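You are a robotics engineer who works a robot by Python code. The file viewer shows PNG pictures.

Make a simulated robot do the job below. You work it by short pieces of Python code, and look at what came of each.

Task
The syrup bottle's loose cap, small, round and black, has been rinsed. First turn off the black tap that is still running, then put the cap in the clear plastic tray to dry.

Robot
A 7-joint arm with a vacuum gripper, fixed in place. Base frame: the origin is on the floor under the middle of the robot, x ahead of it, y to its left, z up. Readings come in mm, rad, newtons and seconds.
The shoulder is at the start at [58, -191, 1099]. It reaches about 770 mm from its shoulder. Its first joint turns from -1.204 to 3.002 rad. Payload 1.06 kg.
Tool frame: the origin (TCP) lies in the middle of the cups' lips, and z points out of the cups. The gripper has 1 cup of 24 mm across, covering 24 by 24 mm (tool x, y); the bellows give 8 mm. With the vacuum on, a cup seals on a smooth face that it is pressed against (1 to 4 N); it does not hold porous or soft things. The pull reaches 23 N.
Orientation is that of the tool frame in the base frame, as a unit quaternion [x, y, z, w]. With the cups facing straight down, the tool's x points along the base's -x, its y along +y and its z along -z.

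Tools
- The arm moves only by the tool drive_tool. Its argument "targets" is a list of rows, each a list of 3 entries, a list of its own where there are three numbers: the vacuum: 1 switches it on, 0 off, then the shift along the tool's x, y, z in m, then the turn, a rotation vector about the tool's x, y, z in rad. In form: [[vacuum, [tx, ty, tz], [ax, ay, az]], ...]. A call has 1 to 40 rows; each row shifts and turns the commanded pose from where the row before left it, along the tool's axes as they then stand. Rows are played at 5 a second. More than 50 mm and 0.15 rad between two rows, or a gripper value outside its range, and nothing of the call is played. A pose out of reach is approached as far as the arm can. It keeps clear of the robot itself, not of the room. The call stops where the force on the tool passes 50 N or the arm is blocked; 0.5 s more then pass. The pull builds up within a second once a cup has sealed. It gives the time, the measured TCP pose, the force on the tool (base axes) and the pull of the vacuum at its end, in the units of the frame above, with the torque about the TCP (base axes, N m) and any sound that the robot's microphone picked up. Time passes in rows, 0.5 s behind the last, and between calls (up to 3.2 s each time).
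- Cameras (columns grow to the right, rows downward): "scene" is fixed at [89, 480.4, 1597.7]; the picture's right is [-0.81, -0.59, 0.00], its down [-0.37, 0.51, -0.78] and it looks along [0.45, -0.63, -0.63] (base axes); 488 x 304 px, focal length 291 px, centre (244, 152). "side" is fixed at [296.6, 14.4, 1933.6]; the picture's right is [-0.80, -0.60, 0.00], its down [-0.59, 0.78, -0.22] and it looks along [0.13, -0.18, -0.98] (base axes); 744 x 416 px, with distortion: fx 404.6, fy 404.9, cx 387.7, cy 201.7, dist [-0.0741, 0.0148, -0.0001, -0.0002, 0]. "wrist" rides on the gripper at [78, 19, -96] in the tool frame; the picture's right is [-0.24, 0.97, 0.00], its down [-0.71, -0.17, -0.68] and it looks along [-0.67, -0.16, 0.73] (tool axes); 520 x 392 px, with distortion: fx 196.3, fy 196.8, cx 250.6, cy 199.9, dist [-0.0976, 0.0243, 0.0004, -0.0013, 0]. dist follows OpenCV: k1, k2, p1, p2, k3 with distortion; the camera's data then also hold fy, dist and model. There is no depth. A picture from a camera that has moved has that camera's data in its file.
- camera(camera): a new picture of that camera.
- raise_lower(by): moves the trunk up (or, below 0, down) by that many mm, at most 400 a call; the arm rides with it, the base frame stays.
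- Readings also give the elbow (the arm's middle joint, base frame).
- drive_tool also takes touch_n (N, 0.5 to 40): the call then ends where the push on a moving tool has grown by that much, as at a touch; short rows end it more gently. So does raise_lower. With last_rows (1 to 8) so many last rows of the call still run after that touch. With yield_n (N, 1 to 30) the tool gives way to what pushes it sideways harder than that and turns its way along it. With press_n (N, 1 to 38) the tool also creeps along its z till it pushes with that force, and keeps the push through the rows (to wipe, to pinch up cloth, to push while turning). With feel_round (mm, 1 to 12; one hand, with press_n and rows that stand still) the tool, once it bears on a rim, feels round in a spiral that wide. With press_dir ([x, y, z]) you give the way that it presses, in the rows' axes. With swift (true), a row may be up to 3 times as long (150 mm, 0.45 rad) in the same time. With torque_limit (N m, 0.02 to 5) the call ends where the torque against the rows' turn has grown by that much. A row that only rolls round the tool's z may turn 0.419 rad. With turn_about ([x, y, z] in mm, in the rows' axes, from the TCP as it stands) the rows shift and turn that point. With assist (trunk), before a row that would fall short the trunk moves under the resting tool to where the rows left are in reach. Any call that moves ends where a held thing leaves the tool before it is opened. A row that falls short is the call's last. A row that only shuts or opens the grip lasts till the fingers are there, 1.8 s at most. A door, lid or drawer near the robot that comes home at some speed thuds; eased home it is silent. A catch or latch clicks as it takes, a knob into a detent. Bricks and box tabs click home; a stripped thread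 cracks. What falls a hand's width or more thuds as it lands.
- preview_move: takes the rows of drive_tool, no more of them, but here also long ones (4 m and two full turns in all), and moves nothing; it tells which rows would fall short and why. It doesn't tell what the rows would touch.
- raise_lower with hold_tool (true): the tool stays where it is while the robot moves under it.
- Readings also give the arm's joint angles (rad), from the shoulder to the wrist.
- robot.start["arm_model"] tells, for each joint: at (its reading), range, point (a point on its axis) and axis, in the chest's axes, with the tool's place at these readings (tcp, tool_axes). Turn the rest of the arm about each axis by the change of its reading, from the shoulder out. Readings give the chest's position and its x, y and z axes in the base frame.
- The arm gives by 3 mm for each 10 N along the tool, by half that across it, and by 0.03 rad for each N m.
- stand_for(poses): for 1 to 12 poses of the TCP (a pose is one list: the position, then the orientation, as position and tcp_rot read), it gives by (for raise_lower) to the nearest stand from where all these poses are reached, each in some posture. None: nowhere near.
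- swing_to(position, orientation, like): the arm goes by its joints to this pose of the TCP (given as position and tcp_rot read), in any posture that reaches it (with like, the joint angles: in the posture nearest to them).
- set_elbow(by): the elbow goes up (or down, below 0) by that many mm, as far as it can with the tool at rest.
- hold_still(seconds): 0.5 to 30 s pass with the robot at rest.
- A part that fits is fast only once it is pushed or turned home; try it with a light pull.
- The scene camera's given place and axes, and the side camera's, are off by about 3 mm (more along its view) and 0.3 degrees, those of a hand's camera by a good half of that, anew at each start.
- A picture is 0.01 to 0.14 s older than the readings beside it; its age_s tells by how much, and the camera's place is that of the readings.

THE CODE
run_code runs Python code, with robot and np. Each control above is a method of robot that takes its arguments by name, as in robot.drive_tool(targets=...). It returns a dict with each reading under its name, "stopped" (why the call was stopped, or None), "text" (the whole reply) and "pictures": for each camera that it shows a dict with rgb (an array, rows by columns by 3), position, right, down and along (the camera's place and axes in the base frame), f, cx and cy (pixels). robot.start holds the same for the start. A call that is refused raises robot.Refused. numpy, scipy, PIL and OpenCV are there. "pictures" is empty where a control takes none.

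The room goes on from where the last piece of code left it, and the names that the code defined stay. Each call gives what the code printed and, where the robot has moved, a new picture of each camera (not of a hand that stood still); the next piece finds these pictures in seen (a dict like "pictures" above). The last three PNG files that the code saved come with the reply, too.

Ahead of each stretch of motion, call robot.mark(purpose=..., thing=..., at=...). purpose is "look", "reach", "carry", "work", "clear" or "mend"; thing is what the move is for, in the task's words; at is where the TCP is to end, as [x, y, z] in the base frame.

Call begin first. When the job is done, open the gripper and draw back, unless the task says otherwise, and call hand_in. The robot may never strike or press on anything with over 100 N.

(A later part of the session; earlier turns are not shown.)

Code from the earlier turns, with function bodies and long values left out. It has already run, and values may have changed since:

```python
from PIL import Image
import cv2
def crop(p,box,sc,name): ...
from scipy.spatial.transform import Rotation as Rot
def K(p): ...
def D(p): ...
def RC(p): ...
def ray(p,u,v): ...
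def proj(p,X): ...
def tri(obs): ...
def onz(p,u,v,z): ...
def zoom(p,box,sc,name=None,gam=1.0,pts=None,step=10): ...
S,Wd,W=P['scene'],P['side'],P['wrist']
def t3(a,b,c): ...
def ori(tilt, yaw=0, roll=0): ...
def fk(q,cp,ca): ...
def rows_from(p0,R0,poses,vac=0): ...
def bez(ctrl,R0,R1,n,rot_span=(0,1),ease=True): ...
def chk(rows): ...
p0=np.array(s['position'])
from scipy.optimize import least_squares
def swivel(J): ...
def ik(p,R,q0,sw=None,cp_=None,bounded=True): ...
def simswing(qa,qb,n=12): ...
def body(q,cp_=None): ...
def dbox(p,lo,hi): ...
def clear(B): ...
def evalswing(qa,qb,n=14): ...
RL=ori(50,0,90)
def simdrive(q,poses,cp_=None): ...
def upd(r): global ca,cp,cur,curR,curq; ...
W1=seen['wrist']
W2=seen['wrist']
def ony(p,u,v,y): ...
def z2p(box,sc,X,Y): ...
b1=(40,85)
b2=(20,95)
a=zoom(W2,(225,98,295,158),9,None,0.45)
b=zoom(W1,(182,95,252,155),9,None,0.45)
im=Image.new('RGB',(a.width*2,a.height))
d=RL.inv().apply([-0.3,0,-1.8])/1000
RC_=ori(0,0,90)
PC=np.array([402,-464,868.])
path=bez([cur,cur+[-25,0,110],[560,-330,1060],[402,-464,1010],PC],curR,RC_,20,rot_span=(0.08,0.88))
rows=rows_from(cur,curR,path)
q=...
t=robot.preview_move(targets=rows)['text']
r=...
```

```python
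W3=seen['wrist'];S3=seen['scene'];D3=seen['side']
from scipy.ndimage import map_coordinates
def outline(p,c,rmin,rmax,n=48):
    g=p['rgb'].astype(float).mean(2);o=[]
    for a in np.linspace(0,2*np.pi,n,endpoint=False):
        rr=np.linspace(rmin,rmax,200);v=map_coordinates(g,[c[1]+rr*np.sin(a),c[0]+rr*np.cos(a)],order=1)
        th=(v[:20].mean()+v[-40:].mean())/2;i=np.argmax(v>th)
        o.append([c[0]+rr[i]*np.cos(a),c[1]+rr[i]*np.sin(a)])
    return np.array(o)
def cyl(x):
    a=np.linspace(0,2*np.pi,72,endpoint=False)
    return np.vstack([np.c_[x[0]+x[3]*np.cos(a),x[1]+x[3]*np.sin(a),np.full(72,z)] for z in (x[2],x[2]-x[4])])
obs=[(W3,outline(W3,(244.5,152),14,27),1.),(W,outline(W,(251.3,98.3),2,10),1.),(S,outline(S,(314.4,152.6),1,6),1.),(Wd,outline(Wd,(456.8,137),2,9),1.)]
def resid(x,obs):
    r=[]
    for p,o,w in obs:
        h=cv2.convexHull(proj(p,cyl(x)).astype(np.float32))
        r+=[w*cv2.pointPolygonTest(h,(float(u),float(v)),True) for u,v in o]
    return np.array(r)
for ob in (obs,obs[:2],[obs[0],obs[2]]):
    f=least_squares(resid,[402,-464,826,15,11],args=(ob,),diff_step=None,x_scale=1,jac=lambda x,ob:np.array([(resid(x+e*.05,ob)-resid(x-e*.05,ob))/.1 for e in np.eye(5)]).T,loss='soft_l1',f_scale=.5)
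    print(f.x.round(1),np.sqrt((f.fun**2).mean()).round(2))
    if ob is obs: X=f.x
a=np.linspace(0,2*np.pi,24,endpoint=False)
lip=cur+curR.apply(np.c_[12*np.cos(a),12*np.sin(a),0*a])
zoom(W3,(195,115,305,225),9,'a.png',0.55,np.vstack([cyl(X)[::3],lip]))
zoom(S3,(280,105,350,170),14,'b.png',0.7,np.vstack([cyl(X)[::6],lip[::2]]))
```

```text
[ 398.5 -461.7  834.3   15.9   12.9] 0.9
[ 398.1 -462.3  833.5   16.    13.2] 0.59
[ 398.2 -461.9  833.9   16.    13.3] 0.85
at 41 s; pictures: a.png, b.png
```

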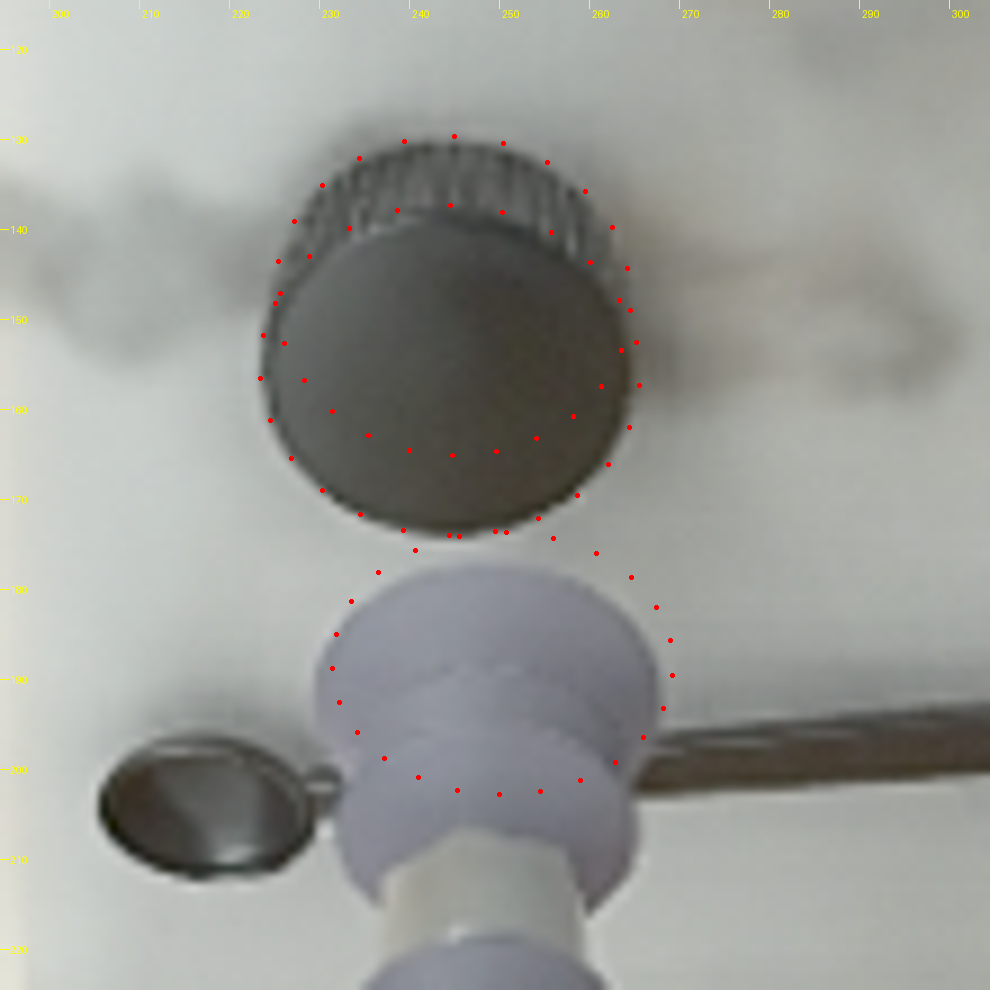

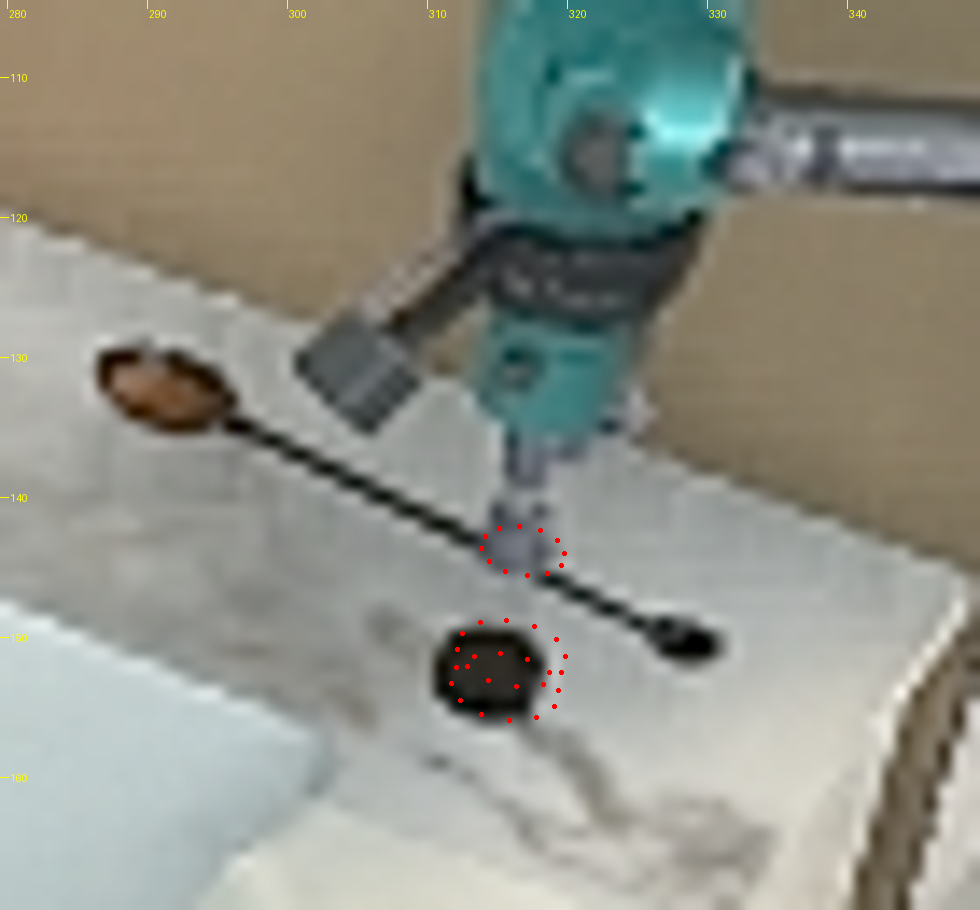

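```python
def adj(p,d):
    p=dict(p);M=RC(p);p['position']=np.array(p['position'])+M.T@d[:3]
    M=Rot.from_rotvec(np.radians(d[3:])).as_matrix()@M;p['right'],p['down'],p['along']=M
    p['cx']-=.5;p['cy']-=.5;return p
lipobs=np.array([z2p((195,115),9,*a) for a in ((316,700),(322,660),(350,615),(400,581),(490,564),(570,582),(625,622),(652,665),(659,705))])
views={'W':(W,0),'W3':(W3,0),'W1':(W1,0),'W2':(W2,0),'S':(S,1),'D':(Wd,2)}
PT=[({'S':(328.4,150),'D':(477.6,132.2),'W':(229.2,87.5),'W3':(217.4,204.2)},[362,-514,822]),
    ({'S':(291.3,132.3),'D':(429.4,91.5),'W':(241.7,150.5)},[551,-532,825]),
    ({'S':(225.6,196),'D':(334.5,179),'W':(335.5,133.3),'W2':(52.3,167)},[655,-172,649]),
    ({'S':(231.3,73.7),'D':(328.7,18.3),'W':(296.5,257.3)},[803,-417,1085]),
    ({'S':(158,218),'D':(248,253),'W':(454.7,141.3)},[660,161,840]),
    ({'S':(172.2,198.7),'D':(262,218.7),'W':(417.5,154.3)},[700,66,820]),
    ({'S':(221.3,240),'D':(324,281),'W':(457.3,72)},[452,94,818])]
sig=np.array([1.7,1.7,2.5,.17,.17,.17]+[3,3,4.5,.3,.3,.3]*2)
aa=np.linspace(0,2*np.pi,90,endpoint=False);lip=cur+curR.apply(np.c_[12*np.cos(aa),12*np.sin(aa),0*aa-0.5])
def sd(poly,o):
    h=poly[cv2.convexHull(poly.astype(np.float32),returnPoints=False)[:,0]]
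    e=np.roll(h,-1,0)-h;n=np.c_[e[:,1],-e[:,0]];n/=np.linalg.norm(n,axis=1)[:,None]
    n*=np.sign(((h-h.mean(0))*n).sum(1))[:,None]
    return (o@n.T-(h*n).sum(1)).max(1)
def F(x):
    C={k:adj(p,x[6*i:6*i+6]) for k,(p,i) in views.items()}
    r=list(x[:18]/sig);c=x[18:23]
    for k,(p,o,w) in zip(('W3','W','S','D'),obs): r+=list(sd(proj(C[k],cyl(c)),o)/1.2)
    r+=list(sd(proj(C['W3'],lip),lipobs)/1.0)
    r+=list((proj(C['S'],cur)[0]-[316.3,143.4])/.4)
    r+=list((proj(C['D'],p0)[0]-[531.1,66.3])/.6)
    for j,(o,_) in enumerate(PT):
        for k,uv in o.items(): r+=list((proj(C[k],x[23+3*j:26+3*j])[0]-uv)/(1. if k in('W3','W2') else .5))
    return np.array(r)
f=least_squares(F,np.r_[np.zeros(18),X,np.ravel([p for _,p in PT])],loss='soft_l1')
print(f.x[:18].reshape(3,6).round(2));print('cap',f.x[18:23].round(1),np.sqrt(np.diag(np.linalg.inv(f.jac.T@f.jac)))[18:23].round(1));print(f.x[23:].reshape(-1,3).round(1),f.cost)
BA=f.x
```

```text
[[ 0.75 -2.32  0.38  0.04 -0.01 -0.05]
 [ 0.55 -0.18  0.63 -0.02 -0.06  0.18]
 [ 0.71  1.27  0.81  0.03 -0.05  0.07]]
cap [ 399.6 -460.7  833.2   15.8   13.3] [0.4 0.9 1.7 0.3 1.3]
[[ 358.9 -511.1  825. ]
 [ 547.  -528.4  830. ]
 [ 651.4 -170.3  652.9]
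 [ 798.  -414.9 1086.5]
 [ 656.   161.1  842.3]
 [ 695.5   66.5  822.3]
 [ 449.3   93.9  819.6]] 9.575560564099586
at 41 s; pictures: none, as the robot has not moved
```

```python
cx_,cy_=399.7,-461.0
poses=[([401.2,-463.4,862],RC_),([400,-461.4,852],RC_),([cx_,cy_,843],RC_)]+[([cx_,cy_,z],RC_) for z in (839,836,834,832,830,828,826,824,822)]
r=robot.drive_tool(targets=rows_from(cur,curR,poses,[0,0]+[1]*10),touch_n=3.5);upd(r)
```

```text
clock: 43.1
position: [401.1, -460.4, 834.5]
tcp_rot: [0.708, 0.707, -0.002, -0.001]
force: [0.0, 0.1, 1.3]
moment: [-0.07, 0.03, -0.01]
pull: 22.8
joint angles: [1.119, 1.428, -0.85, 1.859, 1.412, -1.44, 1.97]
elbow: [115.6, -486.9, 1060.2]
joints allow a turn about the tool's z of: [1.047, -4.887]
trunk travel left (down, up): [-392.0, 100.0]
chest position: [40.8, 1.1, 1108.4]
chest axes: [[0.8999, 0.0, -0.4361], [0.0, 1.0, 0.0], [0.4361, 0.0, 0.8999]]
stopped in row 8: the force on the tool changed by as much as was asked; the commanded pose now lies on the row's line, as far along as the tool got
at 43 s; pictures: scene, wrist, side
```

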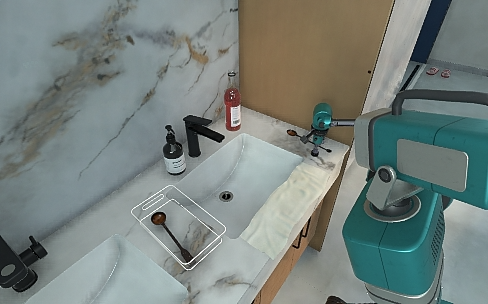

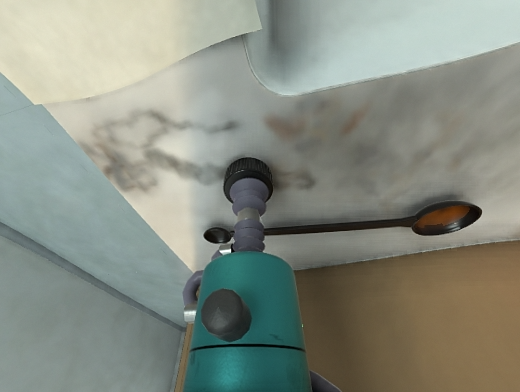

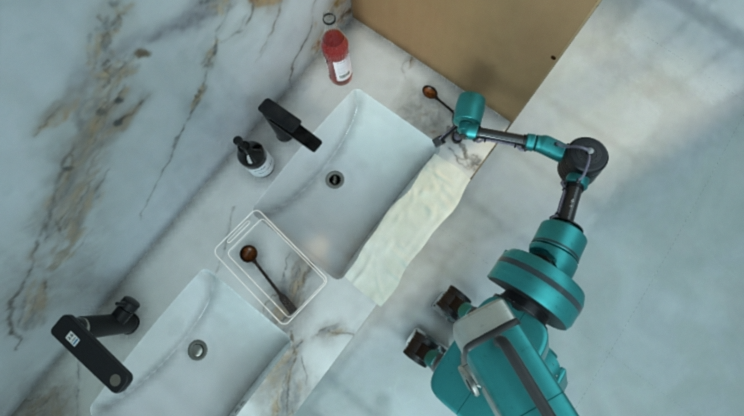

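```python
RT=ori(0,40,90);PT_=np.array([497,136,862.])
path=bez([cur,cur+[0,0,130],[445,-170,950],[497,136,1040],[497,136,960],PT_],curR,RT,25,rot_span=(0.08,0.85))
rows=rows_from(cur,curR,path,1);chk(rows)
print(np.array([p for p,R in path]).round())
t=robot.preview_move(targets=rows+[[1,[0,0,0.035],[0,0,0]]])['text'];print(t)
ok=all(p[2]>915 for p,R in path if 45<p[1]<108)
if t.startswith('every') and ok:
    robot.mark(purpose='carry',thing="syrup bottle's cap",at=[497,136,837])
    r=robot.drive_tool(targets=rows);upd(r)
```

```text
25 rows; max 0.0388 0.048
[[ 401. -460.  838.]
 [ 401. -459.  847.]
 [ 402. -455.  862.]
 [ 404. -442.  879.]
 [ 407. -421.  897.]
 [ 412. -391.  913.]
 [ 417. -355.  926.]
 [ 423. -319.  937.]
 [ 429. -281.  946.]
 [ 435. -244.  954.]
 [ 441. -206.  960.]
 [ 447. -168.  966.]
 [ 453. -130.  970.]
 [ 459.  -92.  974.]
 [ 466.  -54.  977.]
 [ 472.  -16.  978.]
 [ 478.   22.  976.]
 [ 484.   60.  971.]
 [ 490.   96.  959.]
 [ 495.  122.  937.]
 [ 496.  133.  911.]
 [ 497.  135.  890.]
 [ 497.  136.  874.]
 [ 497.  136.  865.]
 [ 497.  136.  862.]]
every row is in reach
clock: 48.4
position: [497.0, 134.9, 864.9]
tcp_rot: [0.423, 0.906, 0.004, 0.001]
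force: [0.2, -0.1, 0.6]
moment: [-0.09, -0.09, 0.01]
pull: 22.4
joint angles: [1.876, -0.15, -1.557, 1.201, 1.421, -1.545, 2.227]
elbow: [350.0, -118.3, 1058.9]
joints allow a turn about the tool's z of: [0.698, -5.236]
trunk travel left (down, up): [-392.0, 100.0]
chest position: [40.8, 1.2, 1108.6]
chest axes: [[0.9001, 0.0, -0.4357], [0.0, 1.0, -0.0001], [0.4357, 0.0001, 0.9001]]
at 48 s; pictures: scene, wrist, side
```

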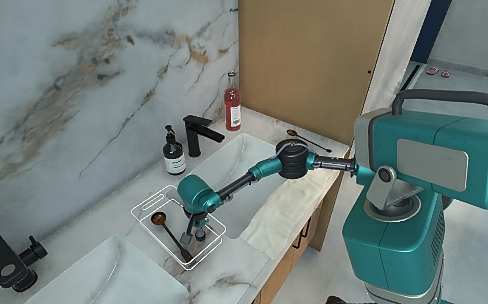

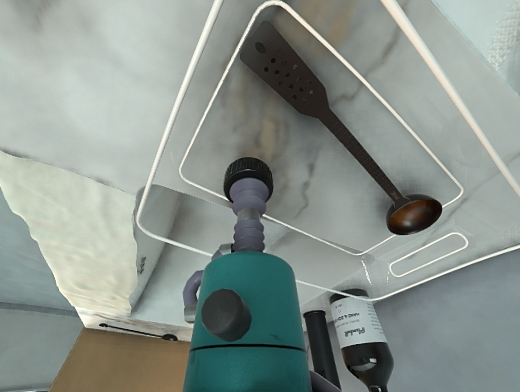

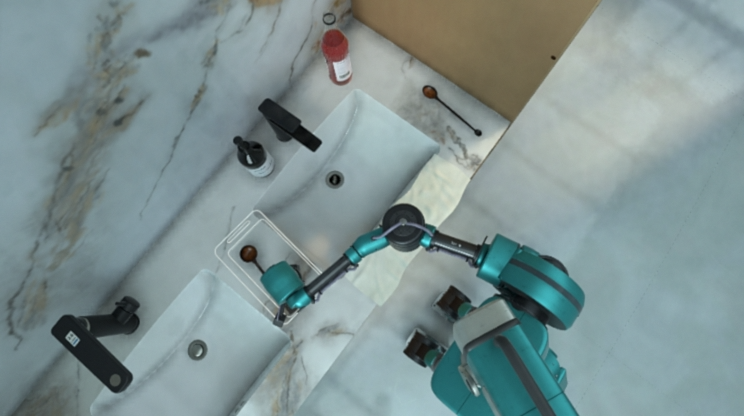

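```python
poses=[([497,135,z],RT) for z in (860,855,850,846,843,840.5,838.5,836.5,834.5,832.5,830.5,828.5,826.5)]
r=robot.drive_tool(targets=rows_from(cur,curR,poses,1),touch_n=3);upd(r)
```

```text
clock: 50.6
position: [497.1, 134.9, 838.1]
tcp_rot: [0.423, 0.906, 0.0, 0.0]
force: [-0.5, 0.2, 0.8]
moment: [-0.09, -0.1, 0.04]
pull: 23.0
joint angles: [1.829, -0.166, -1.583, 1.159, 1.389, -1.513, 2.206]
elbow: [347.9, -113.1, 1041.7]
joints allow a turn about the tool's z of: [0.873, -5.061]
trunk travel left (down, up): [-392.0, 100.0]
chest position: [40.7, 1.1, 1108.6]
chest axes: [[0.9001, 0.0, -0.4357], [0.0, 1.0, 0.0], [0.4357, 0.0, 0.9001]]
stopped in row 9: the force on the tool changed by as much as was asked; the commanded pose now lies on the row's line, as far along as the tool got
at 51 s; pictures: scene, wrist, side
```

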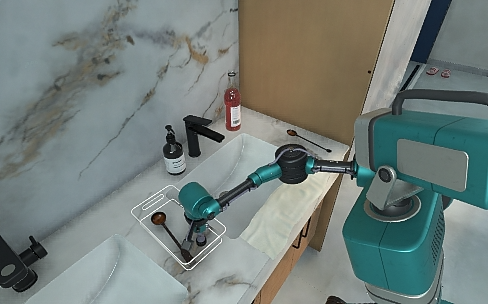

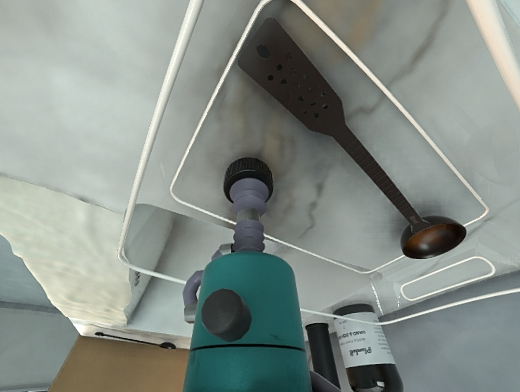

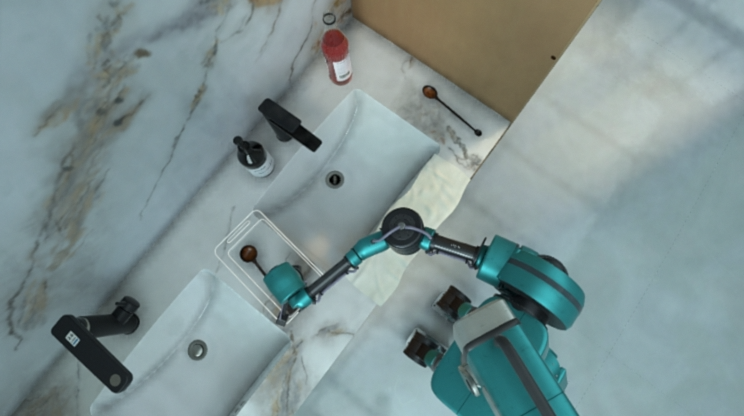

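```python
PE=np.array([470,85,985.])
path=bez([cur,cur+[0,0,80],cur+[0,0,130],PE],curR,curR,9)
rows=[[0,[0,0,0],[0,0,0]]]*4+rows_from(cur,curR,path,0);chk(rows)
robot.mark(purpose='clear',thing="syrup bottle's cap",at=[470,85,985])
r=robot.drive_tool(targets=rows);upd(r)
```

```text
13 rows; max 0.0253 0.0
clock: 54.0
position: [470.9, 85.7, 985.6]
tcp_rot: [0.424, 0.906, 0.0, 0.001]
force: [0.1, 0.4, -0.3]
moment: [0.02, 0.0, 0.01]
pull: 0.2
joint angles: [2.068, 0.056, -1.4, 1.536, 1.613, -1.747, 2.365]
elbow: [359.8, -178.2, 1118.9]
joints allow a turn about the tool's z of: [0.698, -5.236]
trunk travel left (down, up): [-392.0, 100.0]
chest position: [39.9, -0.2, 1108.4]
chest axes: [[0.9006, 0.0, -0.4346], [0.0, 1.0, 0.0], [0.4346, 0.0, 0.9006]]
at 54 s; pictures: scene, wrist, side
```

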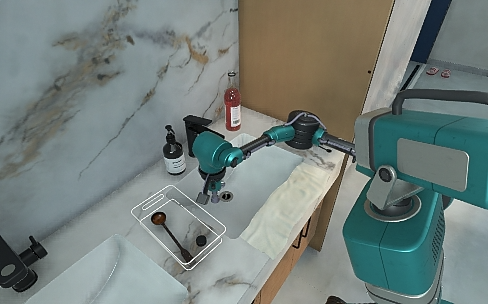

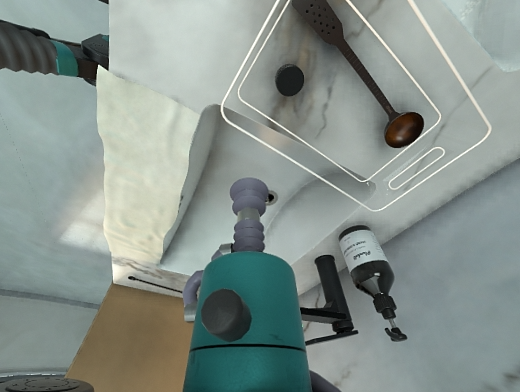

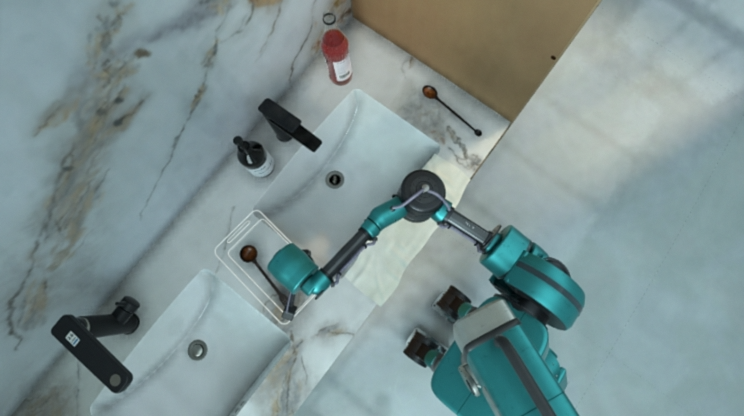

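```python
def pair(a,b,n):
    im=Image.new('RGB',(a.width*2,a.height));im.paste(a,(0,0));im.paste(b,(a.width,0));im.save(n)
pair(zoom(Wd,(250,90,360,200),6),zoom(seen['side'],(250,90,360,200),6),'a.png')
d=np.abs(Wd['rgb'].astype(int)-seen['side']['rgb']).max(2)
Image.fromarray(np.clip(d*3,0,255).astype(np.uint8)).resize((1488,832)).save('b.png')
print(tri([(seen['scene'],201,240.5),(seen['wrist'],289.5,79.5)]))
```

```text
(array([497. , 135.5, 828.1]), [array([0.8, 0. ]), array([ 2.2, -0.5])])
at 54 s; pictures: a.png, b.png
```

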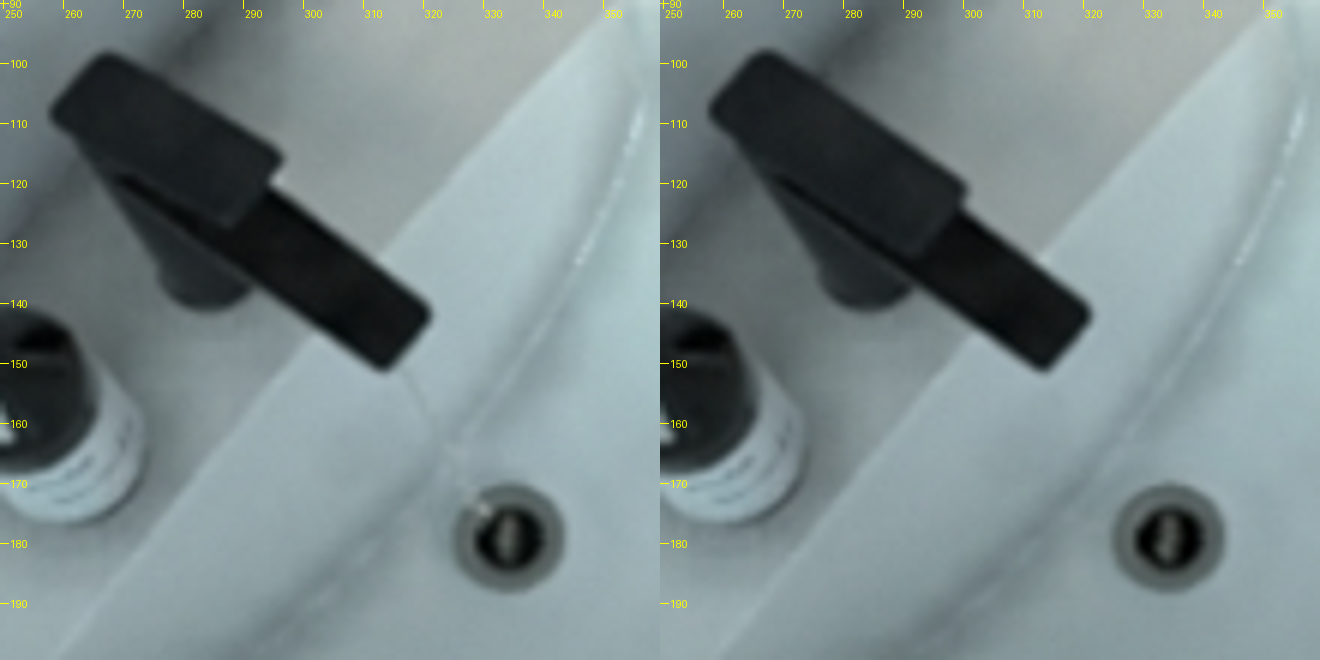

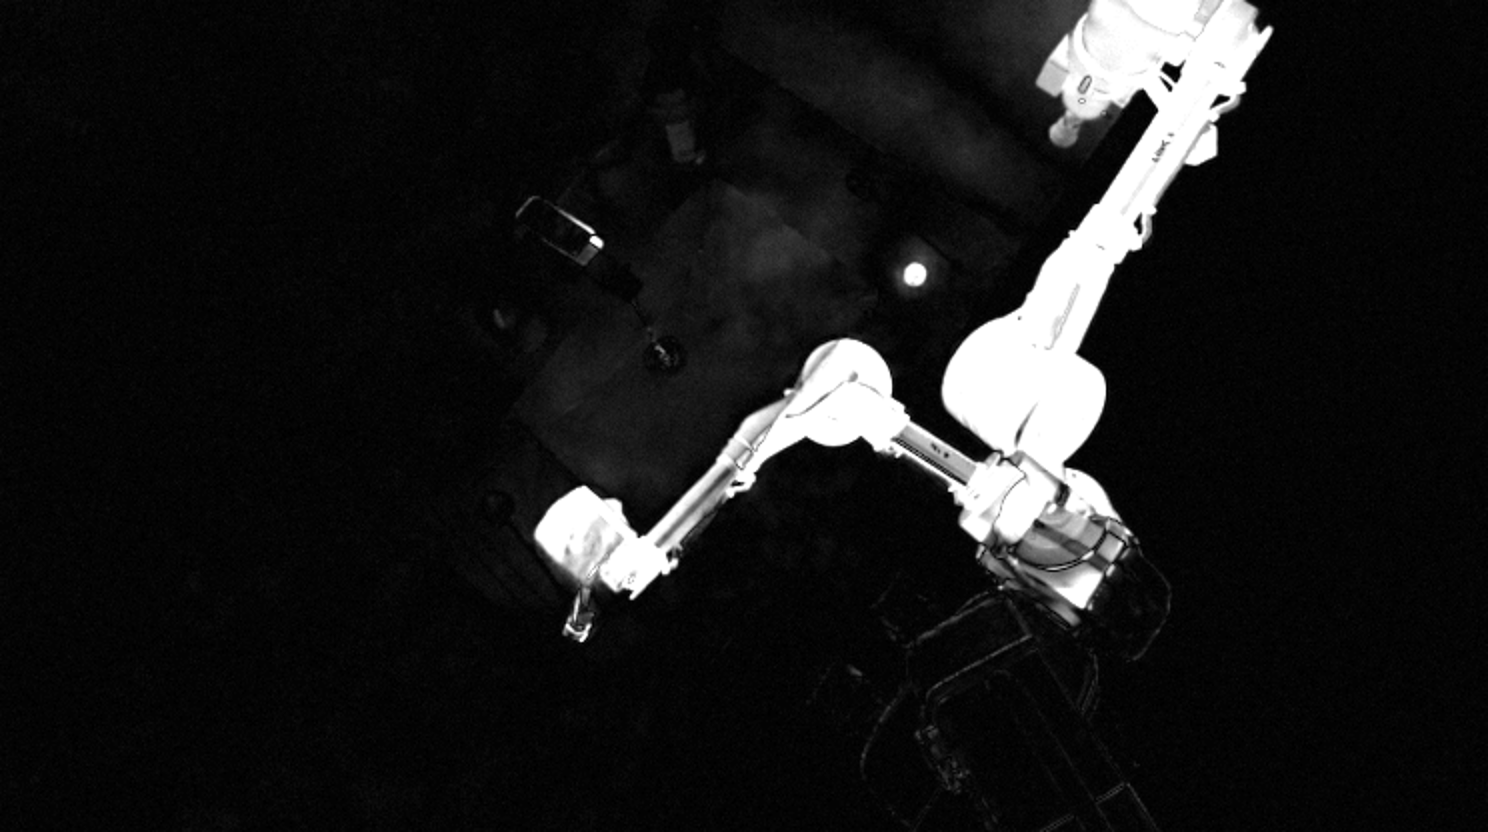

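Request:
hand_in()

```text
Handed in.
```

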